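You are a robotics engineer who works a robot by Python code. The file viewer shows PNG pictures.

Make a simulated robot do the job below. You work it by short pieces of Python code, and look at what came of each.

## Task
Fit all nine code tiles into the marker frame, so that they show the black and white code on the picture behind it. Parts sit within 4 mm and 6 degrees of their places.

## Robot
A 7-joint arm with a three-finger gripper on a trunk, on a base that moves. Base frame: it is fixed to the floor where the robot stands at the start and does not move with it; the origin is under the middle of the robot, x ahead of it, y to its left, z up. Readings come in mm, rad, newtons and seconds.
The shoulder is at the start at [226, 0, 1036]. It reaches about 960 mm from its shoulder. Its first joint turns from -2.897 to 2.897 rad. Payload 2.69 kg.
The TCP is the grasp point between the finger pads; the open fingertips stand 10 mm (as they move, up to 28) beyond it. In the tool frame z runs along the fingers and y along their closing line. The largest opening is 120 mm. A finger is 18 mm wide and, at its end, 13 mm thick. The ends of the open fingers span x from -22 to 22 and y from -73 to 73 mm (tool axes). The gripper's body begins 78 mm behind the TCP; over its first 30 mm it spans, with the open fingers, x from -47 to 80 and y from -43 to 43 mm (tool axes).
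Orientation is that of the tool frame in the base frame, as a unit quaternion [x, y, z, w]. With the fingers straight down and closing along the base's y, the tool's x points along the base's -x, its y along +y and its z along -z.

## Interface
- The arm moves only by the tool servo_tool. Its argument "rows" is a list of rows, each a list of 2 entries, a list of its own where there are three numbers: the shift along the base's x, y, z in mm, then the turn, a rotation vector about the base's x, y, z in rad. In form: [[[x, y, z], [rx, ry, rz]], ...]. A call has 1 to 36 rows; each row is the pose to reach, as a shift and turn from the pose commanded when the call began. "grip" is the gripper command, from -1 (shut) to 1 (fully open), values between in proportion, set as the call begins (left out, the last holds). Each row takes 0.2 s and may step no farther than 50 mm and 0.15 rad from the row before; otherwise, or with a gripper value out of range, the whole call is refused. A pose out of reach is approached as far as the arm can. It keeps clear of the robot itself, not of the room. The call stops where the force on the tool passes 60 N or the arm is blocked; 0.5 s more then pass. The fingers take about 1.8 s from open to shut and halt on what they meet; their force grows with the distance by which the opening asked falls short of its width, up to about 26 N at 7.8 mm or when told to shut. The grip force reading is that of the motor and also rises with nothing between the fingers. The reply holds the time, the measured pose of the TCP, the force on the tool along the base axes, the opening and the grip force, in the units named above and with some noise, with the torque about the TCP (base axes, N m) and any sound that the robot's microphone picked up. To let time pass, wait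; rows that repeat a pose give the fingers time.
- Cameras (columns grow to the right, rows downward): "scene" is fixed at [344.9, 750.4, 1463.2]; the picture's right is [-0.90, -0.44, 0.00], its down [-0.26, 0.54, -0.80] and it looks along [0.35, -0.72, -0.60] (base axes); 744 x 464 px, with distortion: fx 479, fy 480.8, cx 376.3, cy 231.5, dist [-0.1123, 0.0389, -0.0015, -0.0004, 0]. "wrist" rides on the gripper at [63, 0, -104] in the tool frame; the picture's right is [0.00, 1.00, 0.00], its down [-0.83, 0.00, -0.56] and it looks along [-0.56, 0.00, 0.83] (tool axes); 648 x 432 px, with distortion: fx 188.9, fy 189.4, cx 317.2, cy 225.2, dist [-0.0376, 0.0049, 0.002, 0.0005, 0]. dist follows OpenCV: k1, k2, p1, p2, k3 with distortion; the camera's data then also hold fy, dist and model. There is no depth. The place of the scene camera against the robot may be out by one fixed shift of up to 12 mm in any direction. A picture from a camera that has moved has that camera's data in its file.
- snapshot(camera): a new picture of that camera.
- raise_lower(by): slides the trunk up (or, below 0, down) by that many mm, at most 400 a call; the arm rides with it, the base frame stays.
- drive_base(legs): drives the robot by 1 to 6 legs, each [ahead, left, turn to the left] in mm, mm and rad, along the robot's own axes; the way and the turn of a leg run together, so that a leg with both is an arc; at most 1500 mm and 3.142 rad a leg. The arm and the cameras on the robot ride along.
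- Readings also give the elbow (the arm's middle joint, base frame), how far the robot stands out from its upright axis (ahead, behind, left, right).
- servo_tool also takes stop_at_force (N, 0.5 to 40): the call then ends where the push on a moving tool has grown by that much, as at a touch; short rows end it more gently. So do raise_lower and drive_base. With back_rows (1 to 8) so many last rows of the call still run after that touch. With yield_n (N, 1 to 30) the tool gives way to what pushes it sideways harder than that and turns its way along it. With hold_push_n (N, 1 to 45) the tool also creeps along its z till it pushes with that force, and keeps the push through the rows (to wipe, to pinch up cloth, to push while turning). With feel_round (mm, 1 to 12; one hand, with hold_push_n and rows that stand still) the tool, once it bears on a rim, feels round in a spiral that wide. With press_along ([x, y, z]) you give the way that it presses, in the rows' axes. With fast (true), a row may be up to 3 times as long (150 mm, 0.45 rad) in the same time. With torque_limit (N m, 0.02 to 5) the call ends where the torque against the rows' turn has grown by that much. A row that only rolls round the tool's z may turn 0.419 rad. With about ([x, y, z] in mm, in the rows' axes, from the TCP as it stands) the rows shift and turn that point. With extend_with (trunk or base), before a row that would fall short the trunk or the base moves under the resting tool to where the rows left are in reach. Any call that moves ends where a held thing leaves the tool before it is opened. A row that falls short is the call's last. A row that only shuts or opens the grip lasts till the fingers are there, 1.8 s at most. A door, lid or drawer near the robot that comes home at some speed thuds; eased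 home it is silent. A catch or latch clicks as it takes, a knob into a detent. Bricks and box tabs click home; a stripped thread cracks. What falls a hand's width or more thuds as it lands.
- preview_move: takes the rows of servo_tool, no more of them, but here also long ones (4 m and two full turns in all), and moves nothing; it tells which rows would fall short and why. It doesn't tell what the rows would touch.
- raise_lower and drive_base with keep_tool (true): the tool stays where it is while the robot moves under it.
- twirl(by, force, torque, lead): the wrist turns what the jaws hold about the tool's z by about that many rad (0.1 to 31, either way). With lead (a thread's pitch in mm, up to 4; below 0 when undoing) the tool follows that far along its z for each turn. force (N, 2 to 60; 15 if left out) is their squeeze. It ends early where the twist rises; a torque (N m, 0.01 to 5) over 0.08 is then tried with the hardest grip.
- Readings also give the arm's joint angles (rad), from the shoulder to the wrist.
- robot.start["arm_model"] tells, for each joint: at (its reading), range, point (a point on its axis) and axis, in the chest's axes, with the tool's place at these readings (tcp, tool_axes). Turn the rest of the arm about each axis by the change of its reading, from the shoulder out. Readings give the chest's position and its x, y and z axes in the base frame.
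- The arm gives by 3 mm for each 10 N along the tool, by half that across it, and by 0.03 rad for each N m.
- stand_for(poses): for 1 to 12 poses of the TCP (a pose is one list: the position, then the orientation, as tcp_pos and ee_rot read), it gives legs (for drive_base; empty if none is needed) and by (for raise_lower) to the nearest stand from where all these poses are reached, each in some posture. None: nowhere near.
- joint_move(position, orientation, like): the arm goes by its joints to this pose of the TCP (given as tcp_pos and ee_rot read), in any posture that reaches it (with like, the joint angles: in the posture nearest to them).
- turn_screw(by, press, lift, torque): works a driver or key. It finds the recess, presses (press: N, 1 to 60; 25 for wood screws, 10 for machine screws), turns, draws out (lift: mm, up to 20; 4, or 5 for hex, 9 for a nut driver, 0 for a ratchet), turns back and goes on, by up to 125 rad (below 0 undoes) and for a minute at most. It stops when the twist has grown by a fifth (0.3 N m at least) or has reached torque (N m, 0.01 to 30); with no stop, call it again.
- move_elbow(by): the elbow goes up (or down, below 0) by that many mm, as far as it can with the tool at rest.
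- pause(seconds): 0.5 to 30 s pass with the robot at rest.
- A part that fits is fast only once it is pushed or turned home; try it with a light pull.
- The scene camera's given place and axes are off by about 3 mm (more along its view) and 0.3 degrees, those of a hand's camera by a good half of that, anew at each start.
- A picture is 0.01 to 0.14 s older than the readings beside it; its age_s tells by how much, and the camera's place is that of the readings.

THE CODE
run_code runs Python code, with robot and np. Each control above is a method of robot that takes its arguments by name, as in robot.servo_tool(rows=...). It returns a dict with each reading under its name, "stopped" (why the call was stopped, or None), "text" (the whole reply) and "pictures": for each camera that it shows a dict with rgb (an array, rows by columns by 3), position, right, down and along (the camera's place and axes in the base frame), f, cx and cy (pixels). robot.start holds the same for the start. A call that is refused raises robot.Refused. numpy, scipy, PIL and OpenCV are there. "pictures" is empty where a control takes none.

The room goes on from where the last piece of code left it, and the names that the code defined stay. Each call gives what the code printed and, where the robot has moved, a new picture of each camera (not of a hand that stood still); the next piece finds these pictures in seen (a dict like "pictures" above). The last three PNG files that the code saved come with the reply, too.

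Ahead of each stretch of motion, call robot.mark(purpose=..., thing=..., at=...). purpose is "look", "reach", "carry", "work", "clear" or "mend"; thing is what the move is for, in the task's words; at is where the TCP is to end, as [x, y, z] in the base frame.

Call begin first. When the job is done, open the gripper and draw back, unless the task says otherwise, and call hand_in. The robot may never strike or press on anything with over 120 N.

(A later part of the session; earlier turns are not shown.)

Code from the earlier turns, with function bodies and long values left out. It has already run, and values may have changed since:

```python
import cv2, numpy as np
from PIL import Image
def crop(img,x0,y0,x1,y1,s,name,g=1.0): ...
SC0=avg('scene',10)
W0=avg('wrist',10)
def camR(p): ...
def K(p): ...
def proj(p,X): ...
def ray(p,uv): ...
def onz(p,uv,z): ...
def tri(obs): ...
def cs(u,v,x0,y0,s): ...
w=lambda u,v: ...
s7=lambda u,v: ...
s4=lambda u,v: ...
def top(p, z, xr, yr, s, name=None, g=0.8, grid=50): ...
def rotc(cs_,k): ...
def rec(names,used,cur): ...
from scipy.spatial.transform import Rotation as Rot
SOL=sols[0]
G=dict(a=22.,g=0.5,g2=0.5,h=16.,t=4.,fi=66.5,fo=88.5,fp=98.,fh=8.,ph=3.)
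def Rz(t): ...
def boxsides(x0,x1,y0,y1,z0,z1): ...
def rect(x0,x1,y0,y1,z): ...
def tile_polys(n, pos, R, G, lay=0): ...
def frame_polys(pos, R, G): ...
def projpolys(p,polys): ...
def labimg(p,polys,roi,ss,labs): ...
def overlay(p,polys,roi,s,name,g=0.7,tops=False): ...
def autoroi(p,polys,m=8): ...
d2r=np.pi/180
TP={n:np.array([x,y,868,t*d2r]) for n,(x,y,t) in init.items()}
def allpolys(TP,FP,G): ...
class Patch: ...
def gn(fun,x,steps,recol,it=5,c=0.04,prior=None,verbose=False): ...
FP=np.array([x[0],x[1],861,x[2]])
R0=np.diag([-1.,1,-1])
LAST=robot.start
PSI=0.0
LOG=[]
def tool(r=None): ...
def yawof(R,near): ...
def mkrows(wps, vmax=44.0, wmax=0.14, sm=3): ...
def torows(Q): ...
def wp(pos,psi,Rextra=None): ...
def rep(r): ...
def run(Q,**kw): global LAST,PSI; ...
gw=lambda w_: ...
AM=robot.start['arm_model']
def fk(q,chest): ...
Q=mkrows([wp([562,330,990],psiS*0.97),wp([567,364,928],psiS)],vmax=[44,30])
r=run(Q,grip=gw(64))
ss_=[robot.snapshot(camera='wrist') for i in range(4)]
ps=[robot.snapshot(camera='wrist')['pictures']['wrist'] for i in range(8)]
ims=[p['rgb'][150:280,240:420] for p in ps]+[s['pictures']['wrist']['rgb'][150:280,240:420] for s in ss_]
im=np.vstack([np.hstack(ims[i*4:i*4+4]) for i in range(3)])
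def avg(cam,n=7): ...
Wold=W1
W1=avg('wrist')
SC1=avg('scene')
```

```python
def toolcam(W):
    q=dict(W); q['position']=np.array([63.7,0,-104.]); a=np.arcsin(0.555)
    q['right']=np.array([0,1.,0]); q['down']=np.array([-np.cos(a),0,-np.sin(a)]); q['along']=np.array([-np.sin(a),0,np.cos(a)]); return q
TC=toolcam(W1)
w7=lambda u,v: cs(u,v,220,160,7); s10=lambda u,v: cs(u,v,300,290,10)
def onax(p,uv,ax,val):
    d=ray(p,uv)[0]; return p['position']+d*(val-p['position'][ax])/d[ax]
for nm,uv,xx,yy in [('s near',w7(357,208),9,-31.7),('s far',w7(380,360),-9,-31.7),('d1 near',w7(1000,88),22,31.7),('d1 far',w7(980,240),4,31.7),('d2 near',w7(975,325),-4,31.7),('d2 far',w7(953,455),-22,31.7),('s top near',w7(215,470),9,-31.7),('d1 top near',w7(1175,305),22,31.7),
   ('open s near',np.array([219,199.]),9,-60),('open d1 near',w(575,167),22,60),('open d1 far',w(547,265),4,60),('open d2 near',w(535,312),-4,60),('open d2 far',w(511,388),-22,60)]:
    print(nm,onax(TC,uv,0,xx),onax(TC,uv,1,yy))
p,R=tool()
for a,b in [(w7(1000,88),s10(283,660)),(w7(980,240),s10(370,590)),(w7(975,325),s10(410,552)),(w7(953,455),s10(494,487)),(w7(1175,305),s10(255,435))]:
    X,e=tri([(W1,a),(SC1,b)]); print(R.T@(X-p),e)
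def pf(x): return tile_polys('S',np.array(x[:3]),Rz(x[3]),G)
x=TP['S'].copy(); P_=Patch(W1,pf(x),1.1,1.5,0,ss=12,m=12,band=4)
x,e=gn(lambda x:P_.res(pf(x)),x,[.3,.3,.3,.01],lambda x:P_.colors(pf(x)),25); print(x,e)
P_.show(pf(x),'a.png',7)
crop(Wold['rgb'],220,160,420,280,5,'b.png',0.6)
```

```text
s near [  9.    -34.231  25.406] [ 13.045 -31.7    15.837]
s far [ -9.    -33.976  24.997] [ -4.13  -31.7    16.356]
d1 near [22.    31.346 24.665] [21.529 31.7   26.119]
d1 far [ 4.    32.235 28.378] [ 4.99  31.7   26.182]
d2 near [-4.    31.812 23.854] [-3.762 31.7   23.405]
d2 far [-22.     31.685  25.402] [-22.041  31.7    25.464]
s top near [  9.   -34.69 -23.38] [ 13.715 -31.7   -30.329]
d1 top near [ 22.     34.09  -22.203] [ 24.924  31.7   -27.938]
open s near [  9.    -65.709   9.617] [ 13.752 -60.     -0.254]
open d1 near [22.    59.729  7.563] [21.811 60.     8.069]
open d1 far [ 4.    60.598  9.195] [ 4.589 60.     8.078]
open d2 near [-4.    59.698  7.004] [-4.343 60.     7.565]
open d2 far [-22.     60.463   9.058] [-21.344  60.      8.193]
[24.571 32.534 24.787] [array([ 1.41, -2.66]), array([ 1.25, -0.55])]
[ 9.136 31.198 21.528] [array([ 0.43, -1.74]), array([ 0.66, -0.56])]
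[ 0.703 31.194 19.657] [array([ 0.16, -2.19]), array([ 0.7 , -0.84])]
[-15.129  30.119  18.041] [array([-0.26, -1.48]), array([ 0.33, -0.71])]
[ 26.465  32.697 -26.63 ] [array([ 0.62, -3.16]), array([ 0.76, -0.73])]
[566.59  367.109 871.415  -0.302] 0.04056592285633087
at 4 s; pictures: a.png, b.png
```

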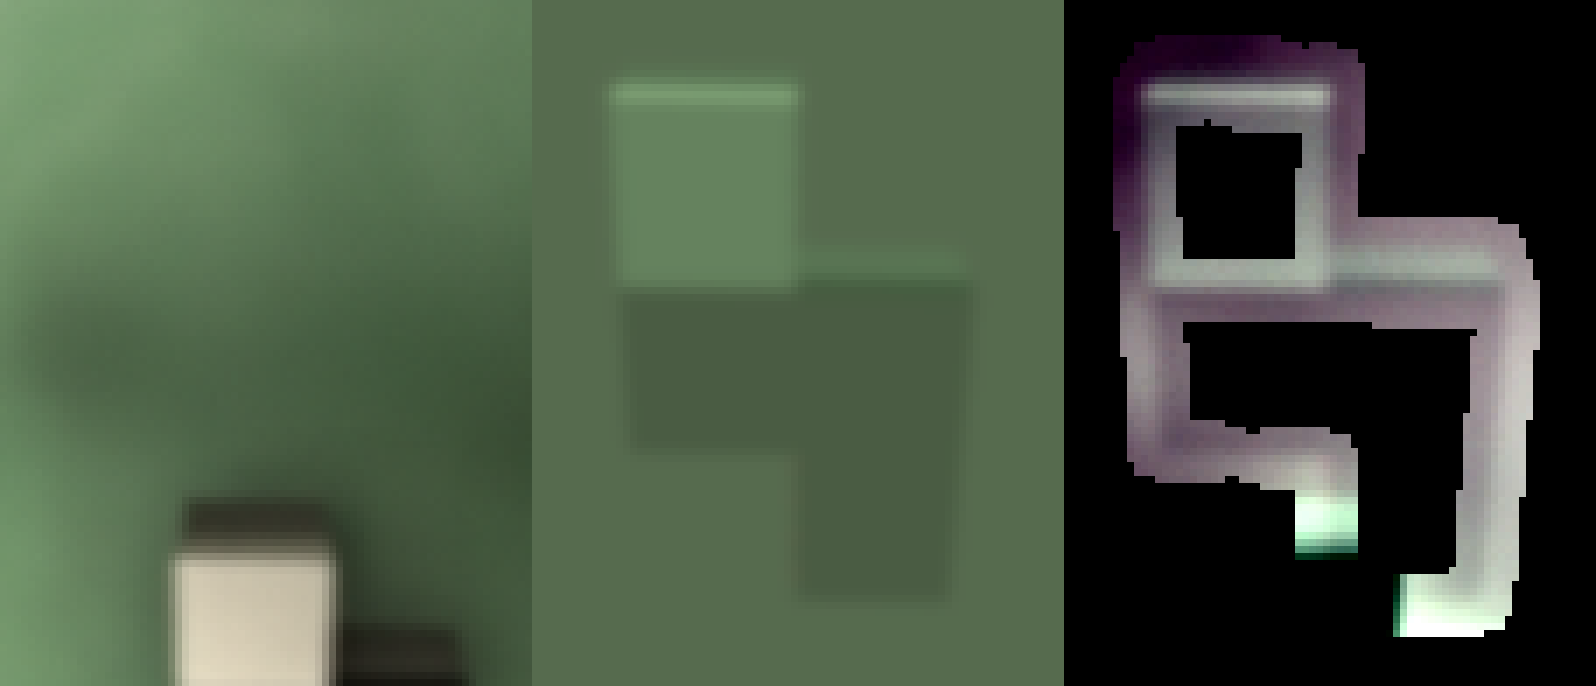

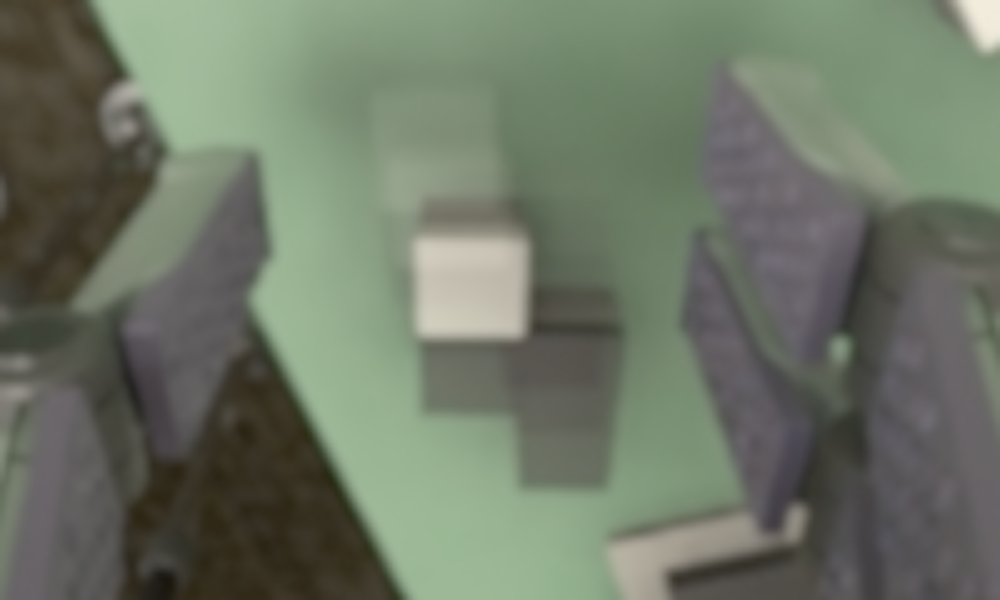

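```python
W1=avg('wrist'); SC1=avg('scene')
c=onz(W1,w7(735,530),870)[0]; print(c)
x=np.r_[c,TP['S'][3]]
for gam,sig in [(1,1.0),(1.5,1.1),(2.2,1.1)]:
    P_=Patch(W1,pf(x),sig,gam,0,ss=12,m=12,band=4)
    x,e=gn(lambda x:P_.res(pf(x)),x,[.3,.3,.3,.01],lambda x:P_.colors(pf(x)),25); print(x,x[3]/d2r,e)
xS=x.copy()
P_.show(pf(x),'a.png',7)
d=np.abs(SC1['rgb']/SC1['rgb'][300:460,0:250].mean()*SC0['rgb'][300:460,0:250].mean()-SC0['rgb'])
crop(np.clip(d*4,0,255),150,50,550,440,3,'b.png')
_=overlay(W1,allpolys(TP,FP,G),(280,90,648,340),4,'c.png')
```

```text
[558.83  306.314 870.   ]
[558.446 308.007 872.397  -0.306] -17.53561840189357 0.025640804320573807
[558.251 307.214 870.929  -0.305] -17.461799069047068 0.023620733991265297
[558.117 307.005 870.369  -0.304] -17.416571694143066 0.02426501363515854
at 4 s; pictures: a.png, b.png, c.png
```

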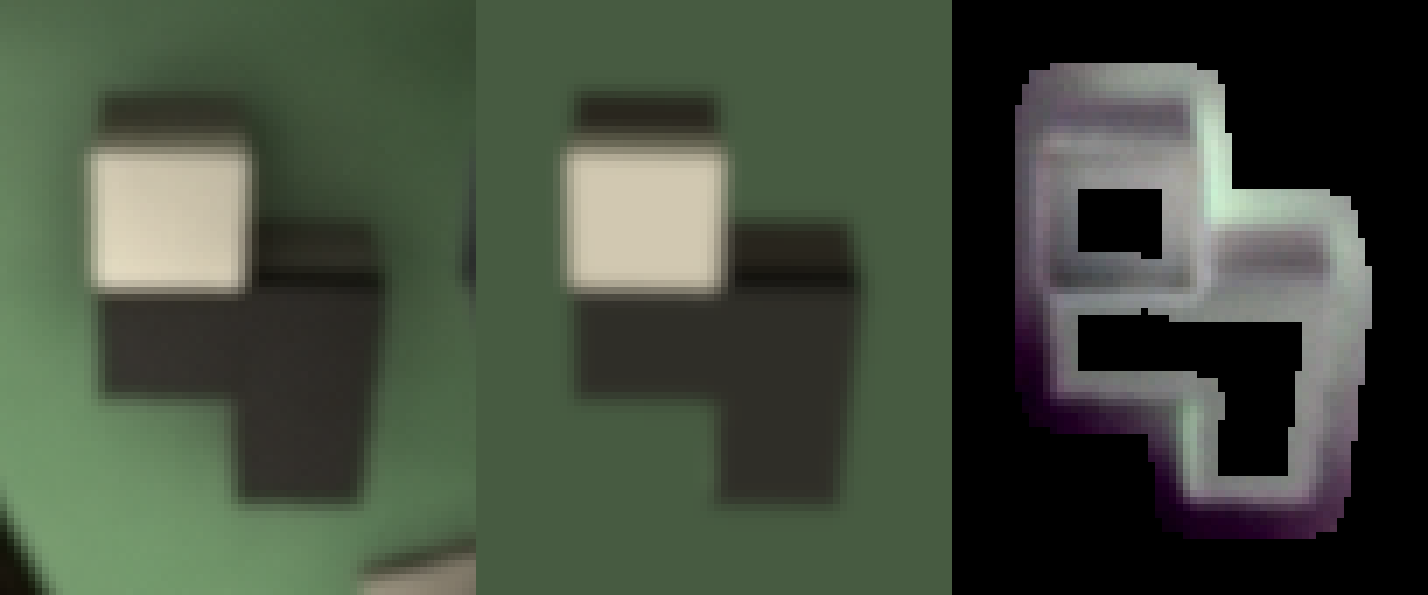

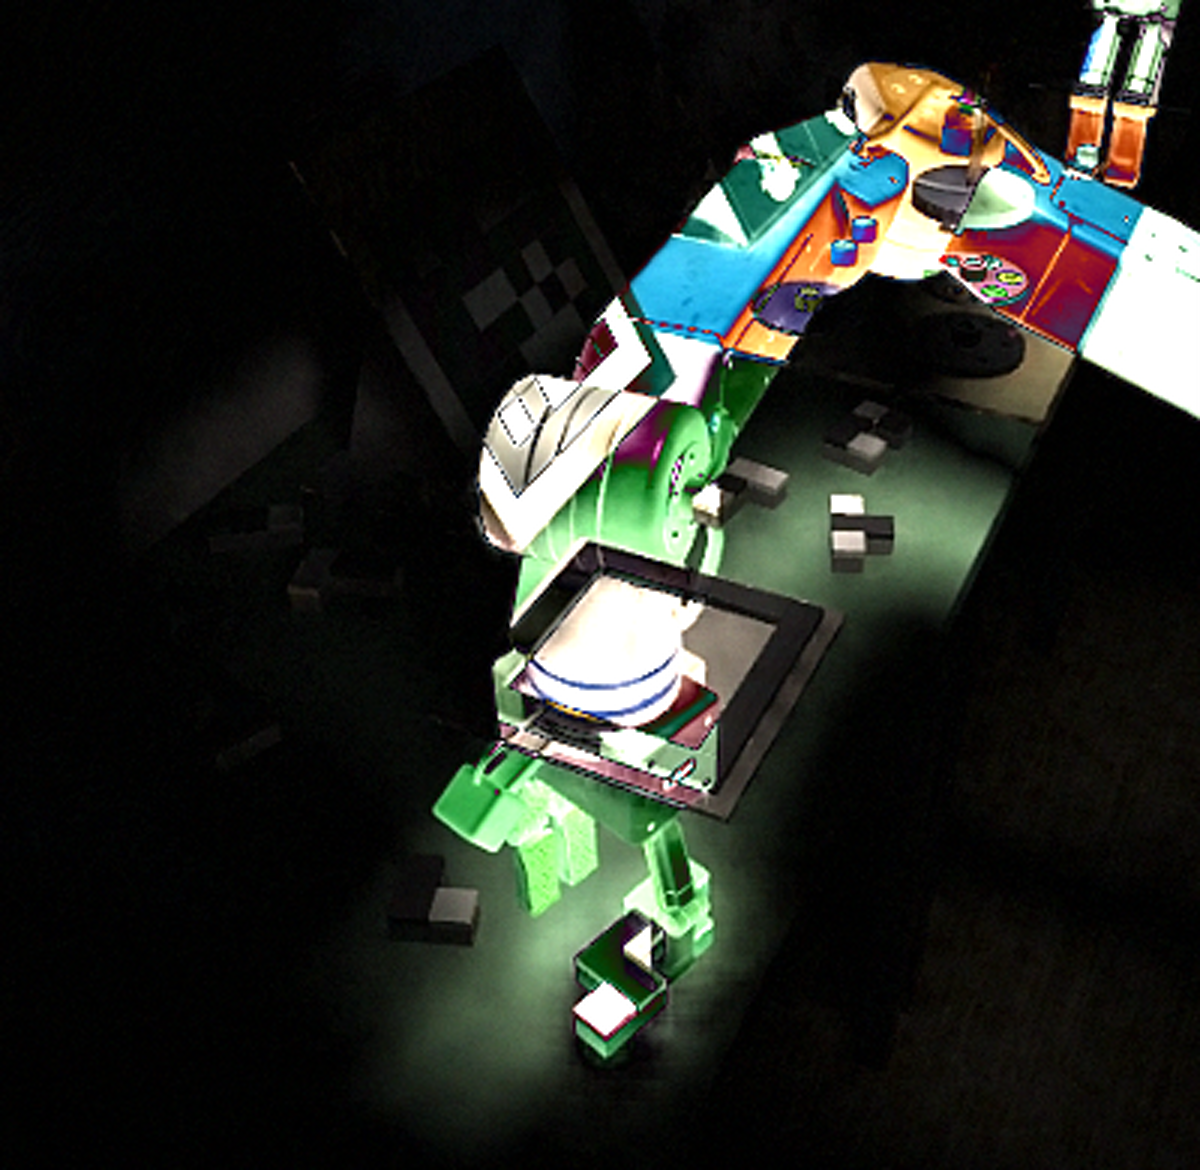

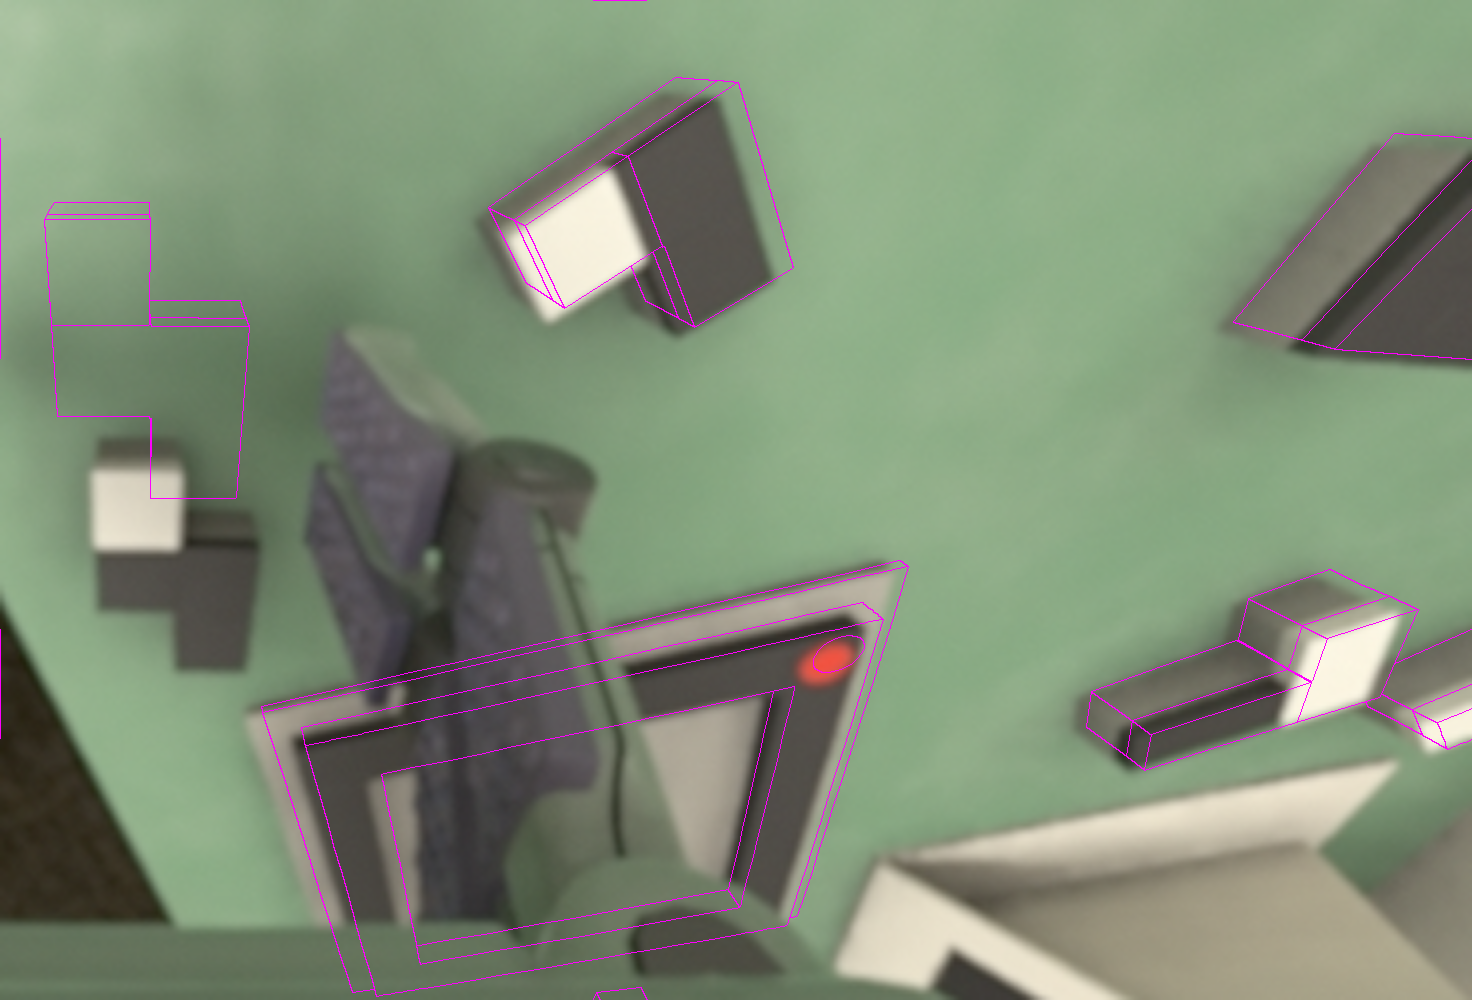

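```python
class Patch2(Patch):
    loc=3.5
    def cov(s,polys,p=None):
        li=labimg(p or s.p,polys,s.roi,s.ss,s.labs); h,w_=s.I.shape[:2]
        if not hasattr(s,'pix'):
            s.pix=((np.arange(h*s.ss)//s.ss)[:,None]*w_+(np.arange(w_*s.ss)//s.ss)[None,:]).astype(np.int32)
        return li
    def colors(s,polys,p=None):
        Patch.colors(s,polys,p); li=s.cov(polys,p); h,w_=s.I.shape[:2]; n=len(s.labs)+1
        raw=np.bincount((li.astype(np.int32)*(h*w_)+s.pix).ravel(),minlength=n*h*w_).reshape(n,h,w_).astype(np.float32)/s.ss**2
        s.fld=np.broadcast_to(s.lut[:n,0][:,None,None,:],(n,h,w_,3)).copy()
        A=np.stack([s.blur(a) for a in raw]); Y=s.I**s.gam; ok=s.m.astype(np.float32)
        s.big=[l for l in range(n) if A[l].max()>0.8]
        for it in range(3):
            d=Y-np.einsum('lhw,lhwc->hwc',A,s.fld)
            for l in s.big:
                wl=np.clip(A[l],0,1)**8*ok
                s.fld[l]+=cv2.GaussianBlur(d*wl[...,None],(0,0),s.loc)/(cv2.GaussianBlur(wl,(0,0),s.loc)+0.01)[...,None]
        mm=cv2.dilate(s.m.astype(np.uint8),np.ones((3,3),np.uint8))>0
        s.base=np.einsum('lhw,lhwc->hwc',raw,s.fld); s.li0=li; s.n=n; s.f2=s.fld.reshape(n,h*w_,3)
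    def render(s,polys,p=None):
        li=s.cov(polys,p); h,w_=s.I.shape[:2]
        ch=np.flatnonzero(li!=s.li0); px=s.pix.ravel()[ch]; new=li.ravel()[ch]; old=s.li0.ravel()[ch]; new=np.where(new<s.n,new,old)
        dd=s.f2[new,px]-s.f2[old,px]
        im=s.base+np.stack([np.bincount(px,dd[:,c],h*w_) for c in range(3)],-1).reshape(h,w_,3).astype(np.float32)/s.ss**2
        return np.maximum(s.blur(im),1e-4)**(1/s.gam)
    def res(s,polys,p=None): return (s.render(polys,p)-s.I)[s.m].ravel()
for n,x0 in (('S',xS),('V',np.array([676,365,871,.375]))):
  def pf(x): return tile_polys(n,np.array(x[:3]),Rz(x[3]),G)
  for gam,sig in [(1,1.0),(1,1.1),(1.5,1.0),(1.5,1.1),(2.2,1.0),(2.2,1.1)]:
    P_=Patch2(W1,pf(x0),sig,gam,0,ss=12,m=12,band=4)
    x,e=gn(lambda x:P_.res(pf(x)),x0,[.3,.3,.3,.01],lambda x:P_.colors(pf(x)),25); print(n,gam,sig,x,round(x[3]/d2r,2),round(e,4))
TP['S']=np.array([558.3,307.2,871,-17.4*d2r])
robot.mark(purpose='reach',thing='S-shaped code tile',at=[558,307,888])
psiS=TP['S'][3]-np.pi/2
r=run(mkrows([wp([558.3+1.0,307.2-.3,910],psiS)],vmax=25))
W2=avg('wrist')
```

```text
S 1 1.0 [558.144 307.2   870.788  -0.311] -17.8 0.0185
S 1 1.1 [558.308 307.721 871.494  -0.311] -17.79 0.019
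S 1.5 1.0 [558.22  307.511 871.374  -0.308] -17.65 0.0115
S 1.5 1.1 [558.098 307.122 870.739  -0.31 ] -17.75 0.0113
S 2.2 1.0 [557.999 307.007 870.377  -0.308] -17.62 0.0083
S 2.2 1.1 [557.981 307.084 870.446  -0.308] -17.66 0.0097
V 1 1.0 [676.691 364.553 870.156   0.371] 21.27 0.0152
V 1 1.1 [676.842 364.424 869.885   0.37 ] 21.19 0.015
V 1.5 1.0 [676.601 364.537 870.147   0.373] 21.37 0.0101
V 1.5 1.1 [676.263 364.725 870.68    0.372] 21.32 0.0106
V 2.2 1.0 [676.37  364.657 870.299   0.375] 21.5 0.0079
V 2.2 1.1 [676.104 364.833 870.702   0.374] 21.45 0.0096
t 5.7 stop None tcp [558.4 308.4 909.2] psi -107.41 tilt [0.28 0.2 ] F [-1.0, -0.5, 0.0] T [0.0, -0.03, -0.02] w 63.8 gf 0.0 q [0.258, 1.868, -1.487, 1.936, -1.26, 1.538, 0.419] elb [563.2, -52.3, 1143.9]
at 6 s; pictures: scene, wrist
```

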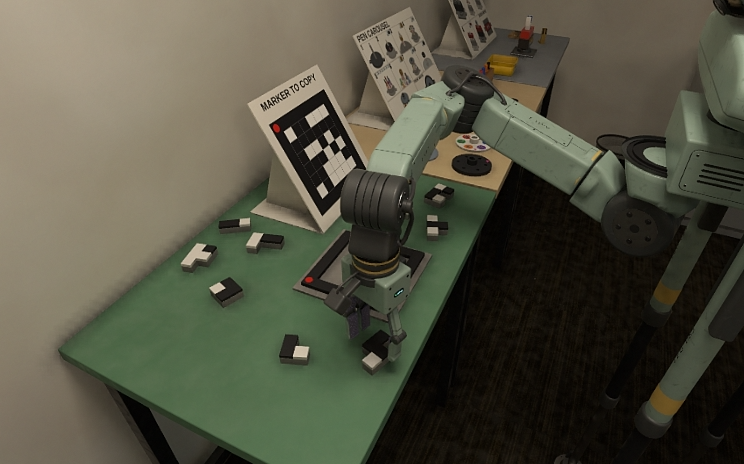

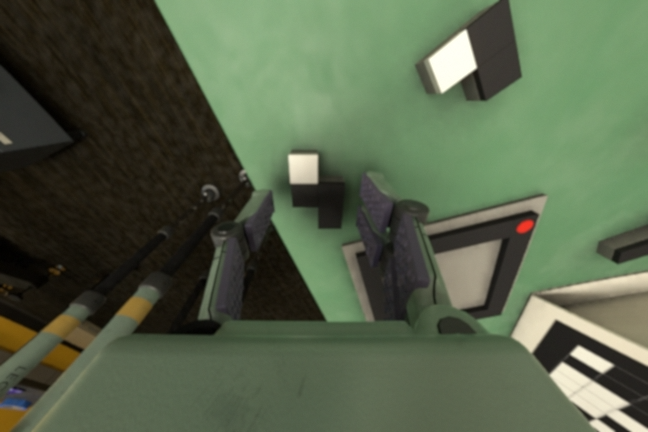

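```python
def cmdpose():
    p=np.array([478.8,-189.4,1126.3]); R=R0.copy()
    for Q_,kw,r_ in LOG:
        row=torows(Q_[-1:])[0]; p=p+row[0]; R=Rot.from_rotvec(row[1]).as_matrix()@R
    return p,R
CAMP=np.array([63.7,0,-104.]); CAMR=camR(TC)
def toolfromcam(W):
    R=camR(W).T@CAMR; return W['position']-R@CAMP,R
def desc(p,R):
    y=yawof(R,PSI); e=Rot.from_matrix(R@(Rz(y)@R0).T).as_rotvec(); return np.r_[p,y/d2r,e[:2]/d2r].round(2)
def fkpose(r_):
    q=r_['joint angles'];R=np.eye(3)
    for i in range(7):
        ax=np.array(AM['axis'][i]); R=R@Rot.from_rotvec(ax/np.linalg.norm(ax)*(q[i]-AM['at'][i])).as_matrix()
    Rc=np.array(r_['chest axes']).T
    return Rc@fk(q,np.zeros(3))[2]+r_['chest position'],Rc@R@np.array(AM['tool_axes']).T
def poses(W):
    print('cmd',desc(*cmdpose()),'\nread',desc(*tool()),'\ncam',desc(*toolfromcam(W)),'\nfk',desc(*fkpose(LAST)))
poses(W2)
def fit_tile(W,n,x0,mask=None,others=[],show=None,it=20,G_=None):
    def pf(x): return tile_polys(n,np.array(x[:3]),Rz(x[3]),G_ or G)+others
    P_=Patch2(W,pf(x0),1.0,2.2,0,ss=12,m=12,band=4,mask=mask,focus=[n])
    x,e=gn(lambda x:P_.res(pf(x)),x0,[.3,.3,.3,.01],lambda x:P_.colors(pf(x)),it,c=0.02)
    if show: P_.show(pf(x),show,5)
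    return x,e
x,e=fit_tile(W2,'S',TP['S'],show='a.png'); print(x,x[3]/d2r,e)
p,R=toolfromcam(W2); print('in tool',R.T@(x[:3]-p),(x[3]-yawof(R,PSI))/d2r)
for g in (0.1,0.35,0.6):
    print(g,fit_tile(W2,'S',x,G_=dict(G,g=g,g2=g)),fit_tile(W2,'V',[676.3,364.6,870.3,.375],G_=dict(G,g=g,g2=g)))
```

```text
cmd [ 559.8   308.5   910.6  -107.59    0.18    0.19] 
read [ 558.4   308.4   909.2  -107.41    0.28    0.2 ] 
cam [ 557.67  309.02  909.97 -107.23    0.2     0.25] 
fk [ 558.06  309.09  909.27 -107.42    0.13    0.24]
[556.767 306.734 870.934  -0.306] -17.51387203877446 0.010026153177022934
in tool [-2.527  0.016 39.036] 89.71806392580484
0.1 (array([556.452, 306.05 , 868.953,  -0.303]), 0.012302114628255367) (array([676.379, 364.471, 869.644,   0.376]), 0.01281642820686102)
0.35 (array([556.731, 306.71 , 870.861,  -0.306]), 0.010396125726401806) (array([675.303, 364.49 , 871.299,   0.375]), 0.007610733155161142)
0.6 (array([556.999, 307.33 , 872.743,  -0.31 ]), 0.011296346783638) (array([674.234, 364.455, 873.   ,   0.377]), 0.008109338581562042)
at 6 s; pictures: a.png
```

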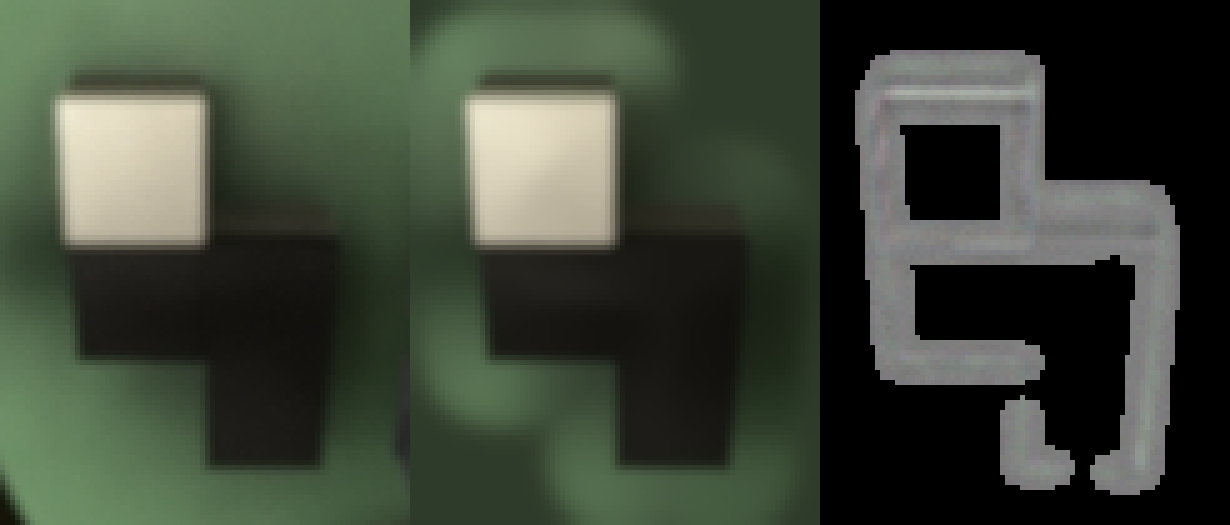

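```python
G.update(g=0.4,g2=0.4)
def rel(d,dpsi=0.,tilt=(0,0)):
    # shift and yaw from the commanded pose; the commanded lean is set to tilt (base axes)
    R=Rz(dpsi)@cmdpose()[1]; y=yawof(R,0); e=Rot.from_matrix(Rot.from_rotvec([*tilt,0]).as_matrix()@Rz(y)@R0@R.T).as_rotvec()
    return np.r_[d,e[:2],dpsi]
d=Rz(PSI)@R0@np.array([-2.5,1.15,0])
robot.mark(purpose='reach',thing='S-shaped code tile',at=[558,306,888])
a_=rel(d+[0,0,-8],-0.2*d2r); b_=rel(d+[0,0,-20.5],-0.2*d2r)
r=run(mkrows([a_,b_],vmax=5,sm=2),stop_at_force=8)
W3=avg('wrist'); poses(W3)
if not r['stopped']:
    r=run(np.zeros((1,6)),grip=gw(35))
    W4=avg('wrist'); SC4=avg('scene'); poses(W4)
    crop(W4['rgb'],220,130,420,280,6,'a.png',0.6)
    crop(SC4['rgb'],330,310,420,390,11,'b.png',0.6)
```

```text
t 7.3 stop None tcp [560.6 305.7 888.7] psi -108.07 tilt [-0.23  0.12] F [0.1, 0.2, 0.7] T [-0.02, 0.04, 0.0] w 63.8 gf 0.1 q [0.257, 1.848, -1.525, 1.946, -1.295, 1.517, 0.431] elb [566.7, -53.1, 1137.0]
cmd [ 560.15  305.77  890.1  -107.79    0.     -0.  ] 
read [ 560.6   305.7   888.7  -108.07   -0.23    0.12] 
cam [ 561.14  304.95  888.63 -107.71   -0.48    0.05] 
fk [ 561.26  306.69  889.41 -108.03   -0.33    0.03]
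t 8.3 stop None tcp [560.6 305.7 888.7] psi -107.98 tilt [0.12 0.23] F [-0.7, -0.5, -0.8] T [0.01, 0.01, -0.04] w 43.0 gf 21.2 q [0.264, 1.845, -1.524, 1.95, -1.293, 1.511, 0.428] elb [569.2, -54.7, 1133.4]
cmd [ 560.15  305.77  890.1  -107.79    0.     -0.  ] 
read [ 560.6   305.7   888.7  -107.98    0.12    0.23] 
cam [ 561.01  304.56  889.71 -107.76    0.01    0.36] 
fk [ 560.89  305.73  888.64 -108.03    0.03    0.34]
at 8 s; pictures: scene, wrist, a.png, b.png
```

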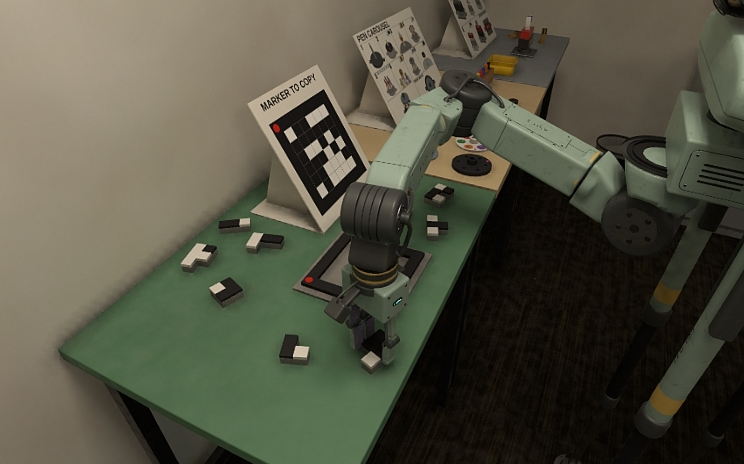

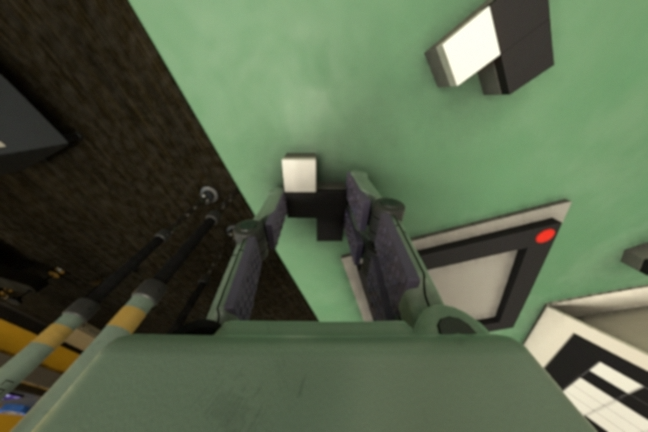

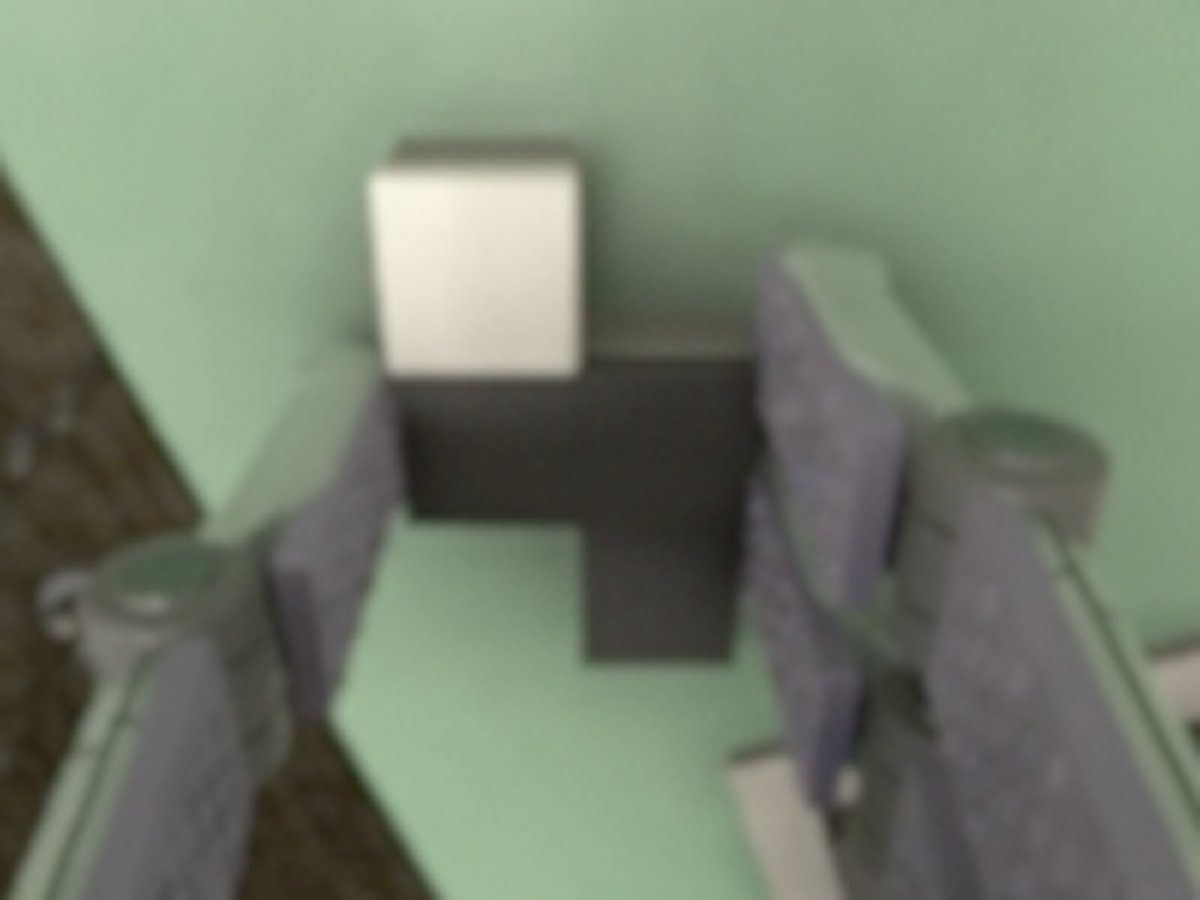

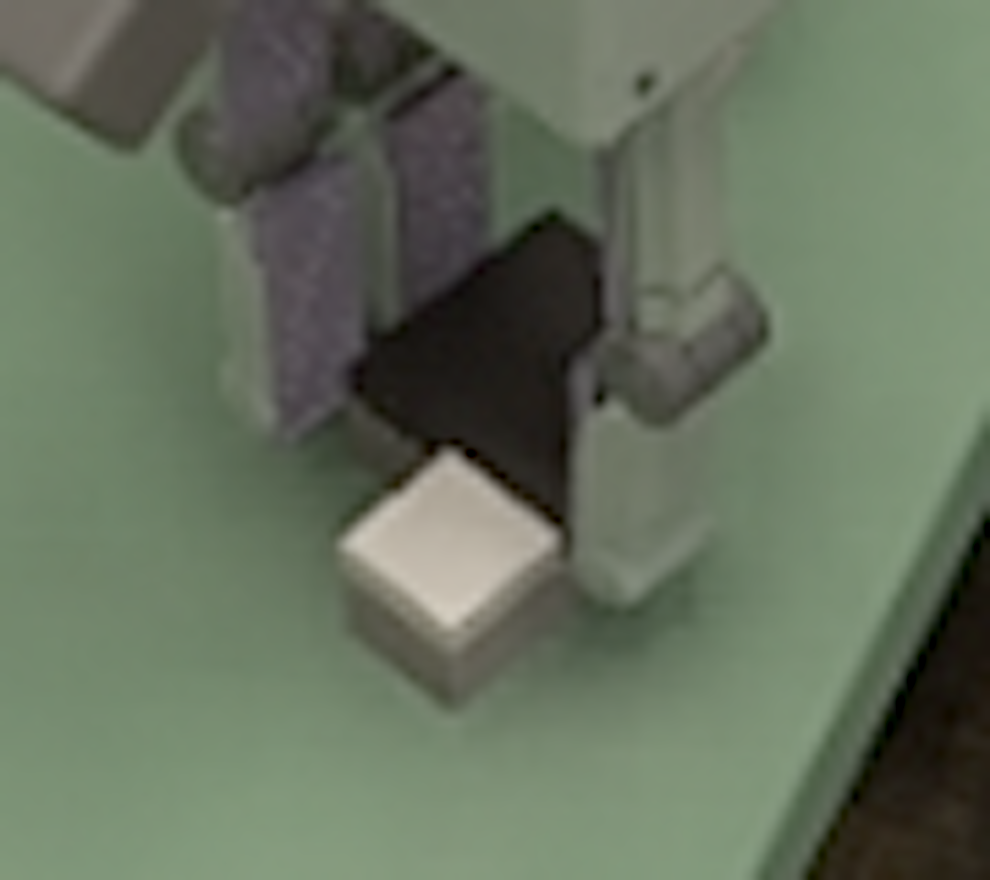

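```python
def etip(w_): return 26.9-(60-np.sqrt(60**2-(w_/2-17)**2))
YM=-1.1
def gmask(w_,margin=3):
    m=np.zeros((432,648),np.uint8); e=etip(w_)
    for sg,xs in ((-1,[(-9,9)]),(1,[(-22,-4),(4,22)])):
        for x0,x1 in xs:
            h_=w_/2+0.6
            parts=[[(x,YM+sg*y,z) for x in (x0,x1) for y in (h_,h_+13) for z in (e,e-50)],
                   [(x,YM+sg*(h_+14+11*np.cos(t)),e-55+11*np.sin(t)) for x in (x0-2.5,x1+2.5) for t in np.linspace(0,6.28,12)],
                   [(x,YM+sg*y,z) for x in (x0-1,x1+1) for y,z in ((h_+1,e-60),(h_+22,e-60),(17,-82),(41,-82))]]
            for P in parts: cv2.fillConvexPoly(m,cv2.convexHull(proj(TC,np.array(P)).round().astype(np.int32)),1)
    m[319:,190:490]=1; m[332:,:]=1; cv2.circle(m,(450,335),38,1,-1)
    return cv2.dilate(m,cv2.getStructuringElement(cv2.MORPH_ELLIPSE,(2*margin+1,)*2))==0
mk=gmask(43); im=W4['rgb'].copy(); im[~mk]=im[~mk]*0.8+[50,0,0]; crop(im,150,120,600,360,3,'a.png',0.7)
for W,w_ in ((W3,63.8),(W4,43)):
    x,e=fit_tile(W,'S',[559,306,871,-0.306],mask=gmask(w_),show='b.png'); p,R=toolfromcam(W); print(x,x[3]/d2r,e,'in tool',R.T@(x[:3]-p),(x[3]-yawof(R,PSI))/d2r)
    print('V',fit_tile(W,'V',[676.3,364.6,870.3,.375]))
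s11=lambda u,v: cs(u,v,330,310,11)
cn=onz(SC4,[s11(338,545),s11(452,447),s11(562,540),s11(450,632),s11(352,372),s11(555,207)],868); print(cn)
ux=(cn[4]-cn[5])/np.linalg.norm(cn[4]-cn[5]); tipxy=cn[4]+ux*11.4
for dz in (5,7,9,11): print(dz,(proj(SC4,tipxy-[0,0,dz])-[330,310]+.5)*11)
```

```text
[557.789 305.661 870.625  -0.309] -17.712993066653425 0.011328672990202904 in tool [-0.192 -3.435 17.999] 89.99745442937609
V (array([675.882, 363.345, 870.769,   0.376]), 0.008567789569497108)
[559.523 304.452 871.691  -0.316] -18.11015281750129 0.012186815962195396 in tool [-0.524 -1.269 18.03 ] 89.65269329361578
V (array([675.765, 362.886, 871.644,   0.374]), 0.009636453352868557)
[[573.413 339.585 868.   ]
 [566.87  316.955 868.   ]
 [545.593 324.977 868.   ]
 [552.607 346.059 868.   ]
 [586.018 311.031 868.   ]
 [573.372 269.623 868.   ]]
5 [297.819 440.092]
7 [298.182 449.043]
9 [298.544 457.964]
11 [298.906 466.854]
at 8 s; pictures: a.png, b.png
```

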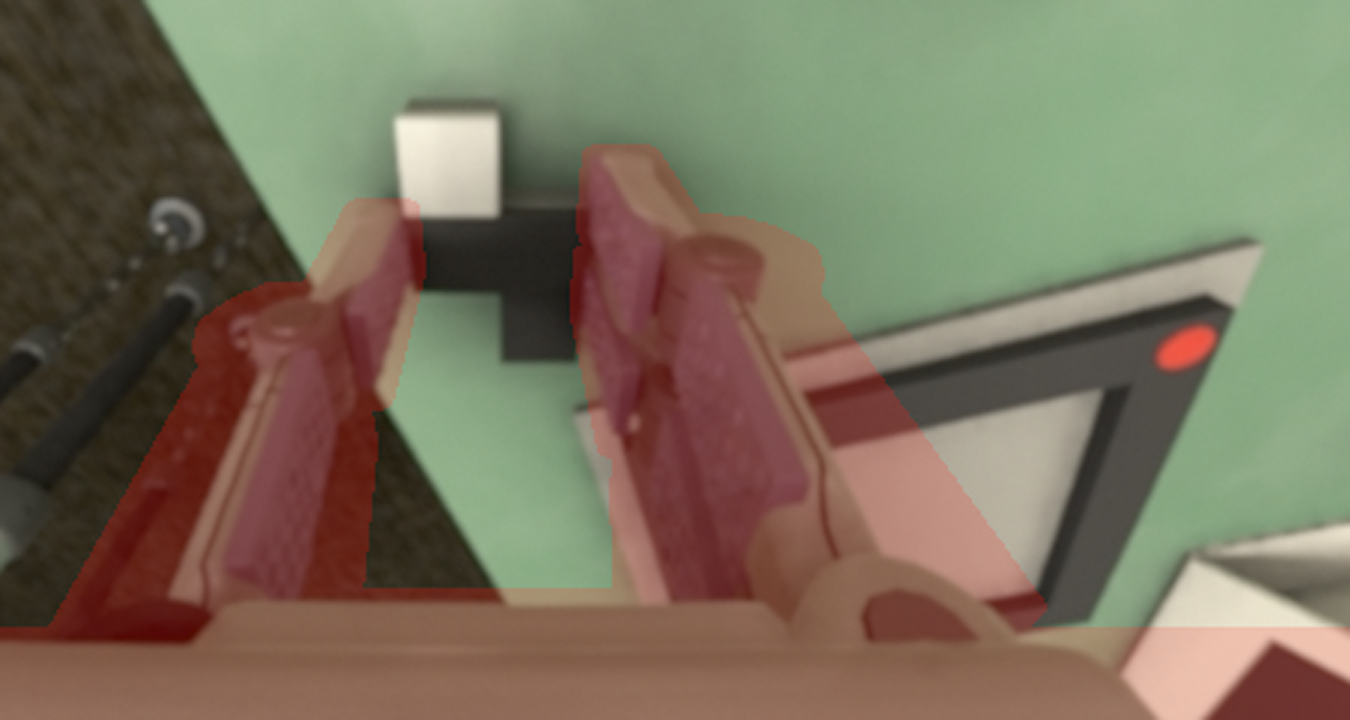

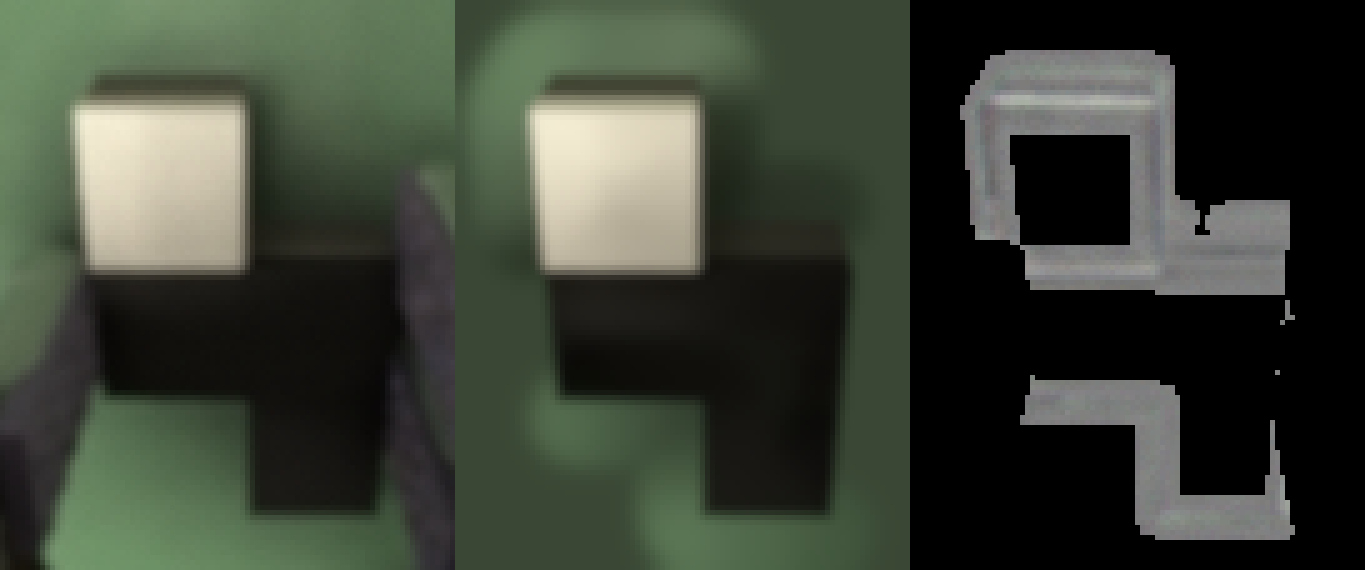

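```python
def gmask(w_,margin=3):
    m=np.zeros((432,648),np.uint8); e=etip(w_)
    for sg,xs in ((-1,[(-9,9)]),(1,[(-22,-4),(4,22)])):
        for x0,x1 in xs:
            h_=w_/2+0.9
            parts=[[(x,YM+sg*y,z) for x in (x0,x1) for y in (h_,h_+13) for z in (e,e-50)],
                   [(x,YM+sg*(h_+9.5+8.5*np.cos(t)),e-53+8.5*np.sin(t)) for x in (x0-2.5,x1+2.5) for t in np.linspace(0,6.28,12)],
                   [(x,YM+sg*y,z) for x in (x0-1,x1+1) for y,z in ((h_+1,e-58),(h_+16,e-58),(20,-82),(35,-82))]]
            for P in parts: cv2.fillConvexPoly(m,cv2.convexHull(proj(TC,np.array(P)).round().astype(np.int32)),1)
    m[319:,190:490]=1; m[332:,100:540]=1; m[350:]=1; cv2.circle(m,(450,335),36,1,-1)
    return cv2.dilate(m,cv2.getStructuringElement(cv2.MORPH_ELLIPSE,(2*margin+1,)*2))==0
def fit_frame(W,x0,it=12,show=None):
    def pf(x): return frame_polys(np.array(x[:3]),Rz(x[3]),G)
    P_=Patch2(W,pf(x0),1.0,2.2,0,ss=6,m=10,band=4,mask=gmask(W['w']))
    x,e=gn(lambda x:P_.res(pf(x)),x0,[.4,.4,.4,.004],lambda x:P_.colors(pf(x)),it,c=0.02)
    if show: P_.show(pf(x),show,2)
    return x,e
fs=[]
for W in (W1,W2,W3,W4):
    x,e=fit_frame(W,[666,135,862.5,1.0*d2r],show='a.png'); print(x,x[3]/d2r,e); fs.append(x)
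FW=np.mean(fs,0)
def slot(n):
    rc=np.mean(list(SOL[n][3]),0); return np.array([(2.5-rc[0])*22,(2.5-rc[1])*22,12.]),SOL[n][0]*np.pi/2
c,th=slot('S'); psi=FW[3]-1.5*np.pi+0.35*d2r
tgt=FW[:3]+Rz(FW[3])@c-Rz(psi)@R0@np.array([-0.5,-1.27,18.0]); print(tgt)
p0=tool()[0]; dp=psi-yawof(cmdpose()[1],PSI)
def carryrows(d,dp,up=45,over=18,vm=30):
    d=np.array(d,float)
    return mkrows([rel([0,0,up*0.7]),rel([d[0]*0.15,d[1]*0.15,up],dp*0.15),rel([d[0],d[1],d[2]+over],dp),rel(d,dp)],vmax=[15,vm,vm,9])
Q=carryrows(tgt+[0,0,14]-p0,dp); print(len(Q),robot.preview_move(rows=torows(Q))['text'])
robot.mark(purpose='carry',thing='S-shaped code tile',at=[float(v) for v in tgt])
r=run(Q)
W5=avg('wrist'); SC5=avg('scene'); poses(W5)
```

```text
[665.488 135.612 862.64    0.018] 1.0536274244675246 0.024003947153687477
[664.329 135.987 864.155   0.019] 1.0755633854099187 0.022142156958580017
[664.919 137.251 864.418   0.02 ] 1.1250946787819147 0.033703114837408066
[663.781 137.4   865.837   0.02 ] 1.1272339823149027 0.035063374787569046
[707.154 147.87  894.262]
27 every row is in reach
t 14.0 stop None tcp [706.9 147.7 908.3] psi -268.54 tilt [0. 0.] F [0.5, -0.3, -1.2] T [0.01, -0.02, 0.0] w 43.0 gf 21.3 q [0.609, 1.925, -1.59, 1.758, -1.227, 1.487, 2.676] elb [521.0, -163.4, 1162.3]
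cmd [ 706.7   147.94  909.66 -268.55    0.     -0.  ] 
read [ 706.9   147.7   908.3  -268.54    0.      0.  ] 
cam [ 706.12  148.77  907.96 -268.31    0.06   -0.06] 
fk [ 708.55  145.48  909.24 -268.51    0.03   -0.11]
at 14 s; pictures: scene, wrist, a.png
```

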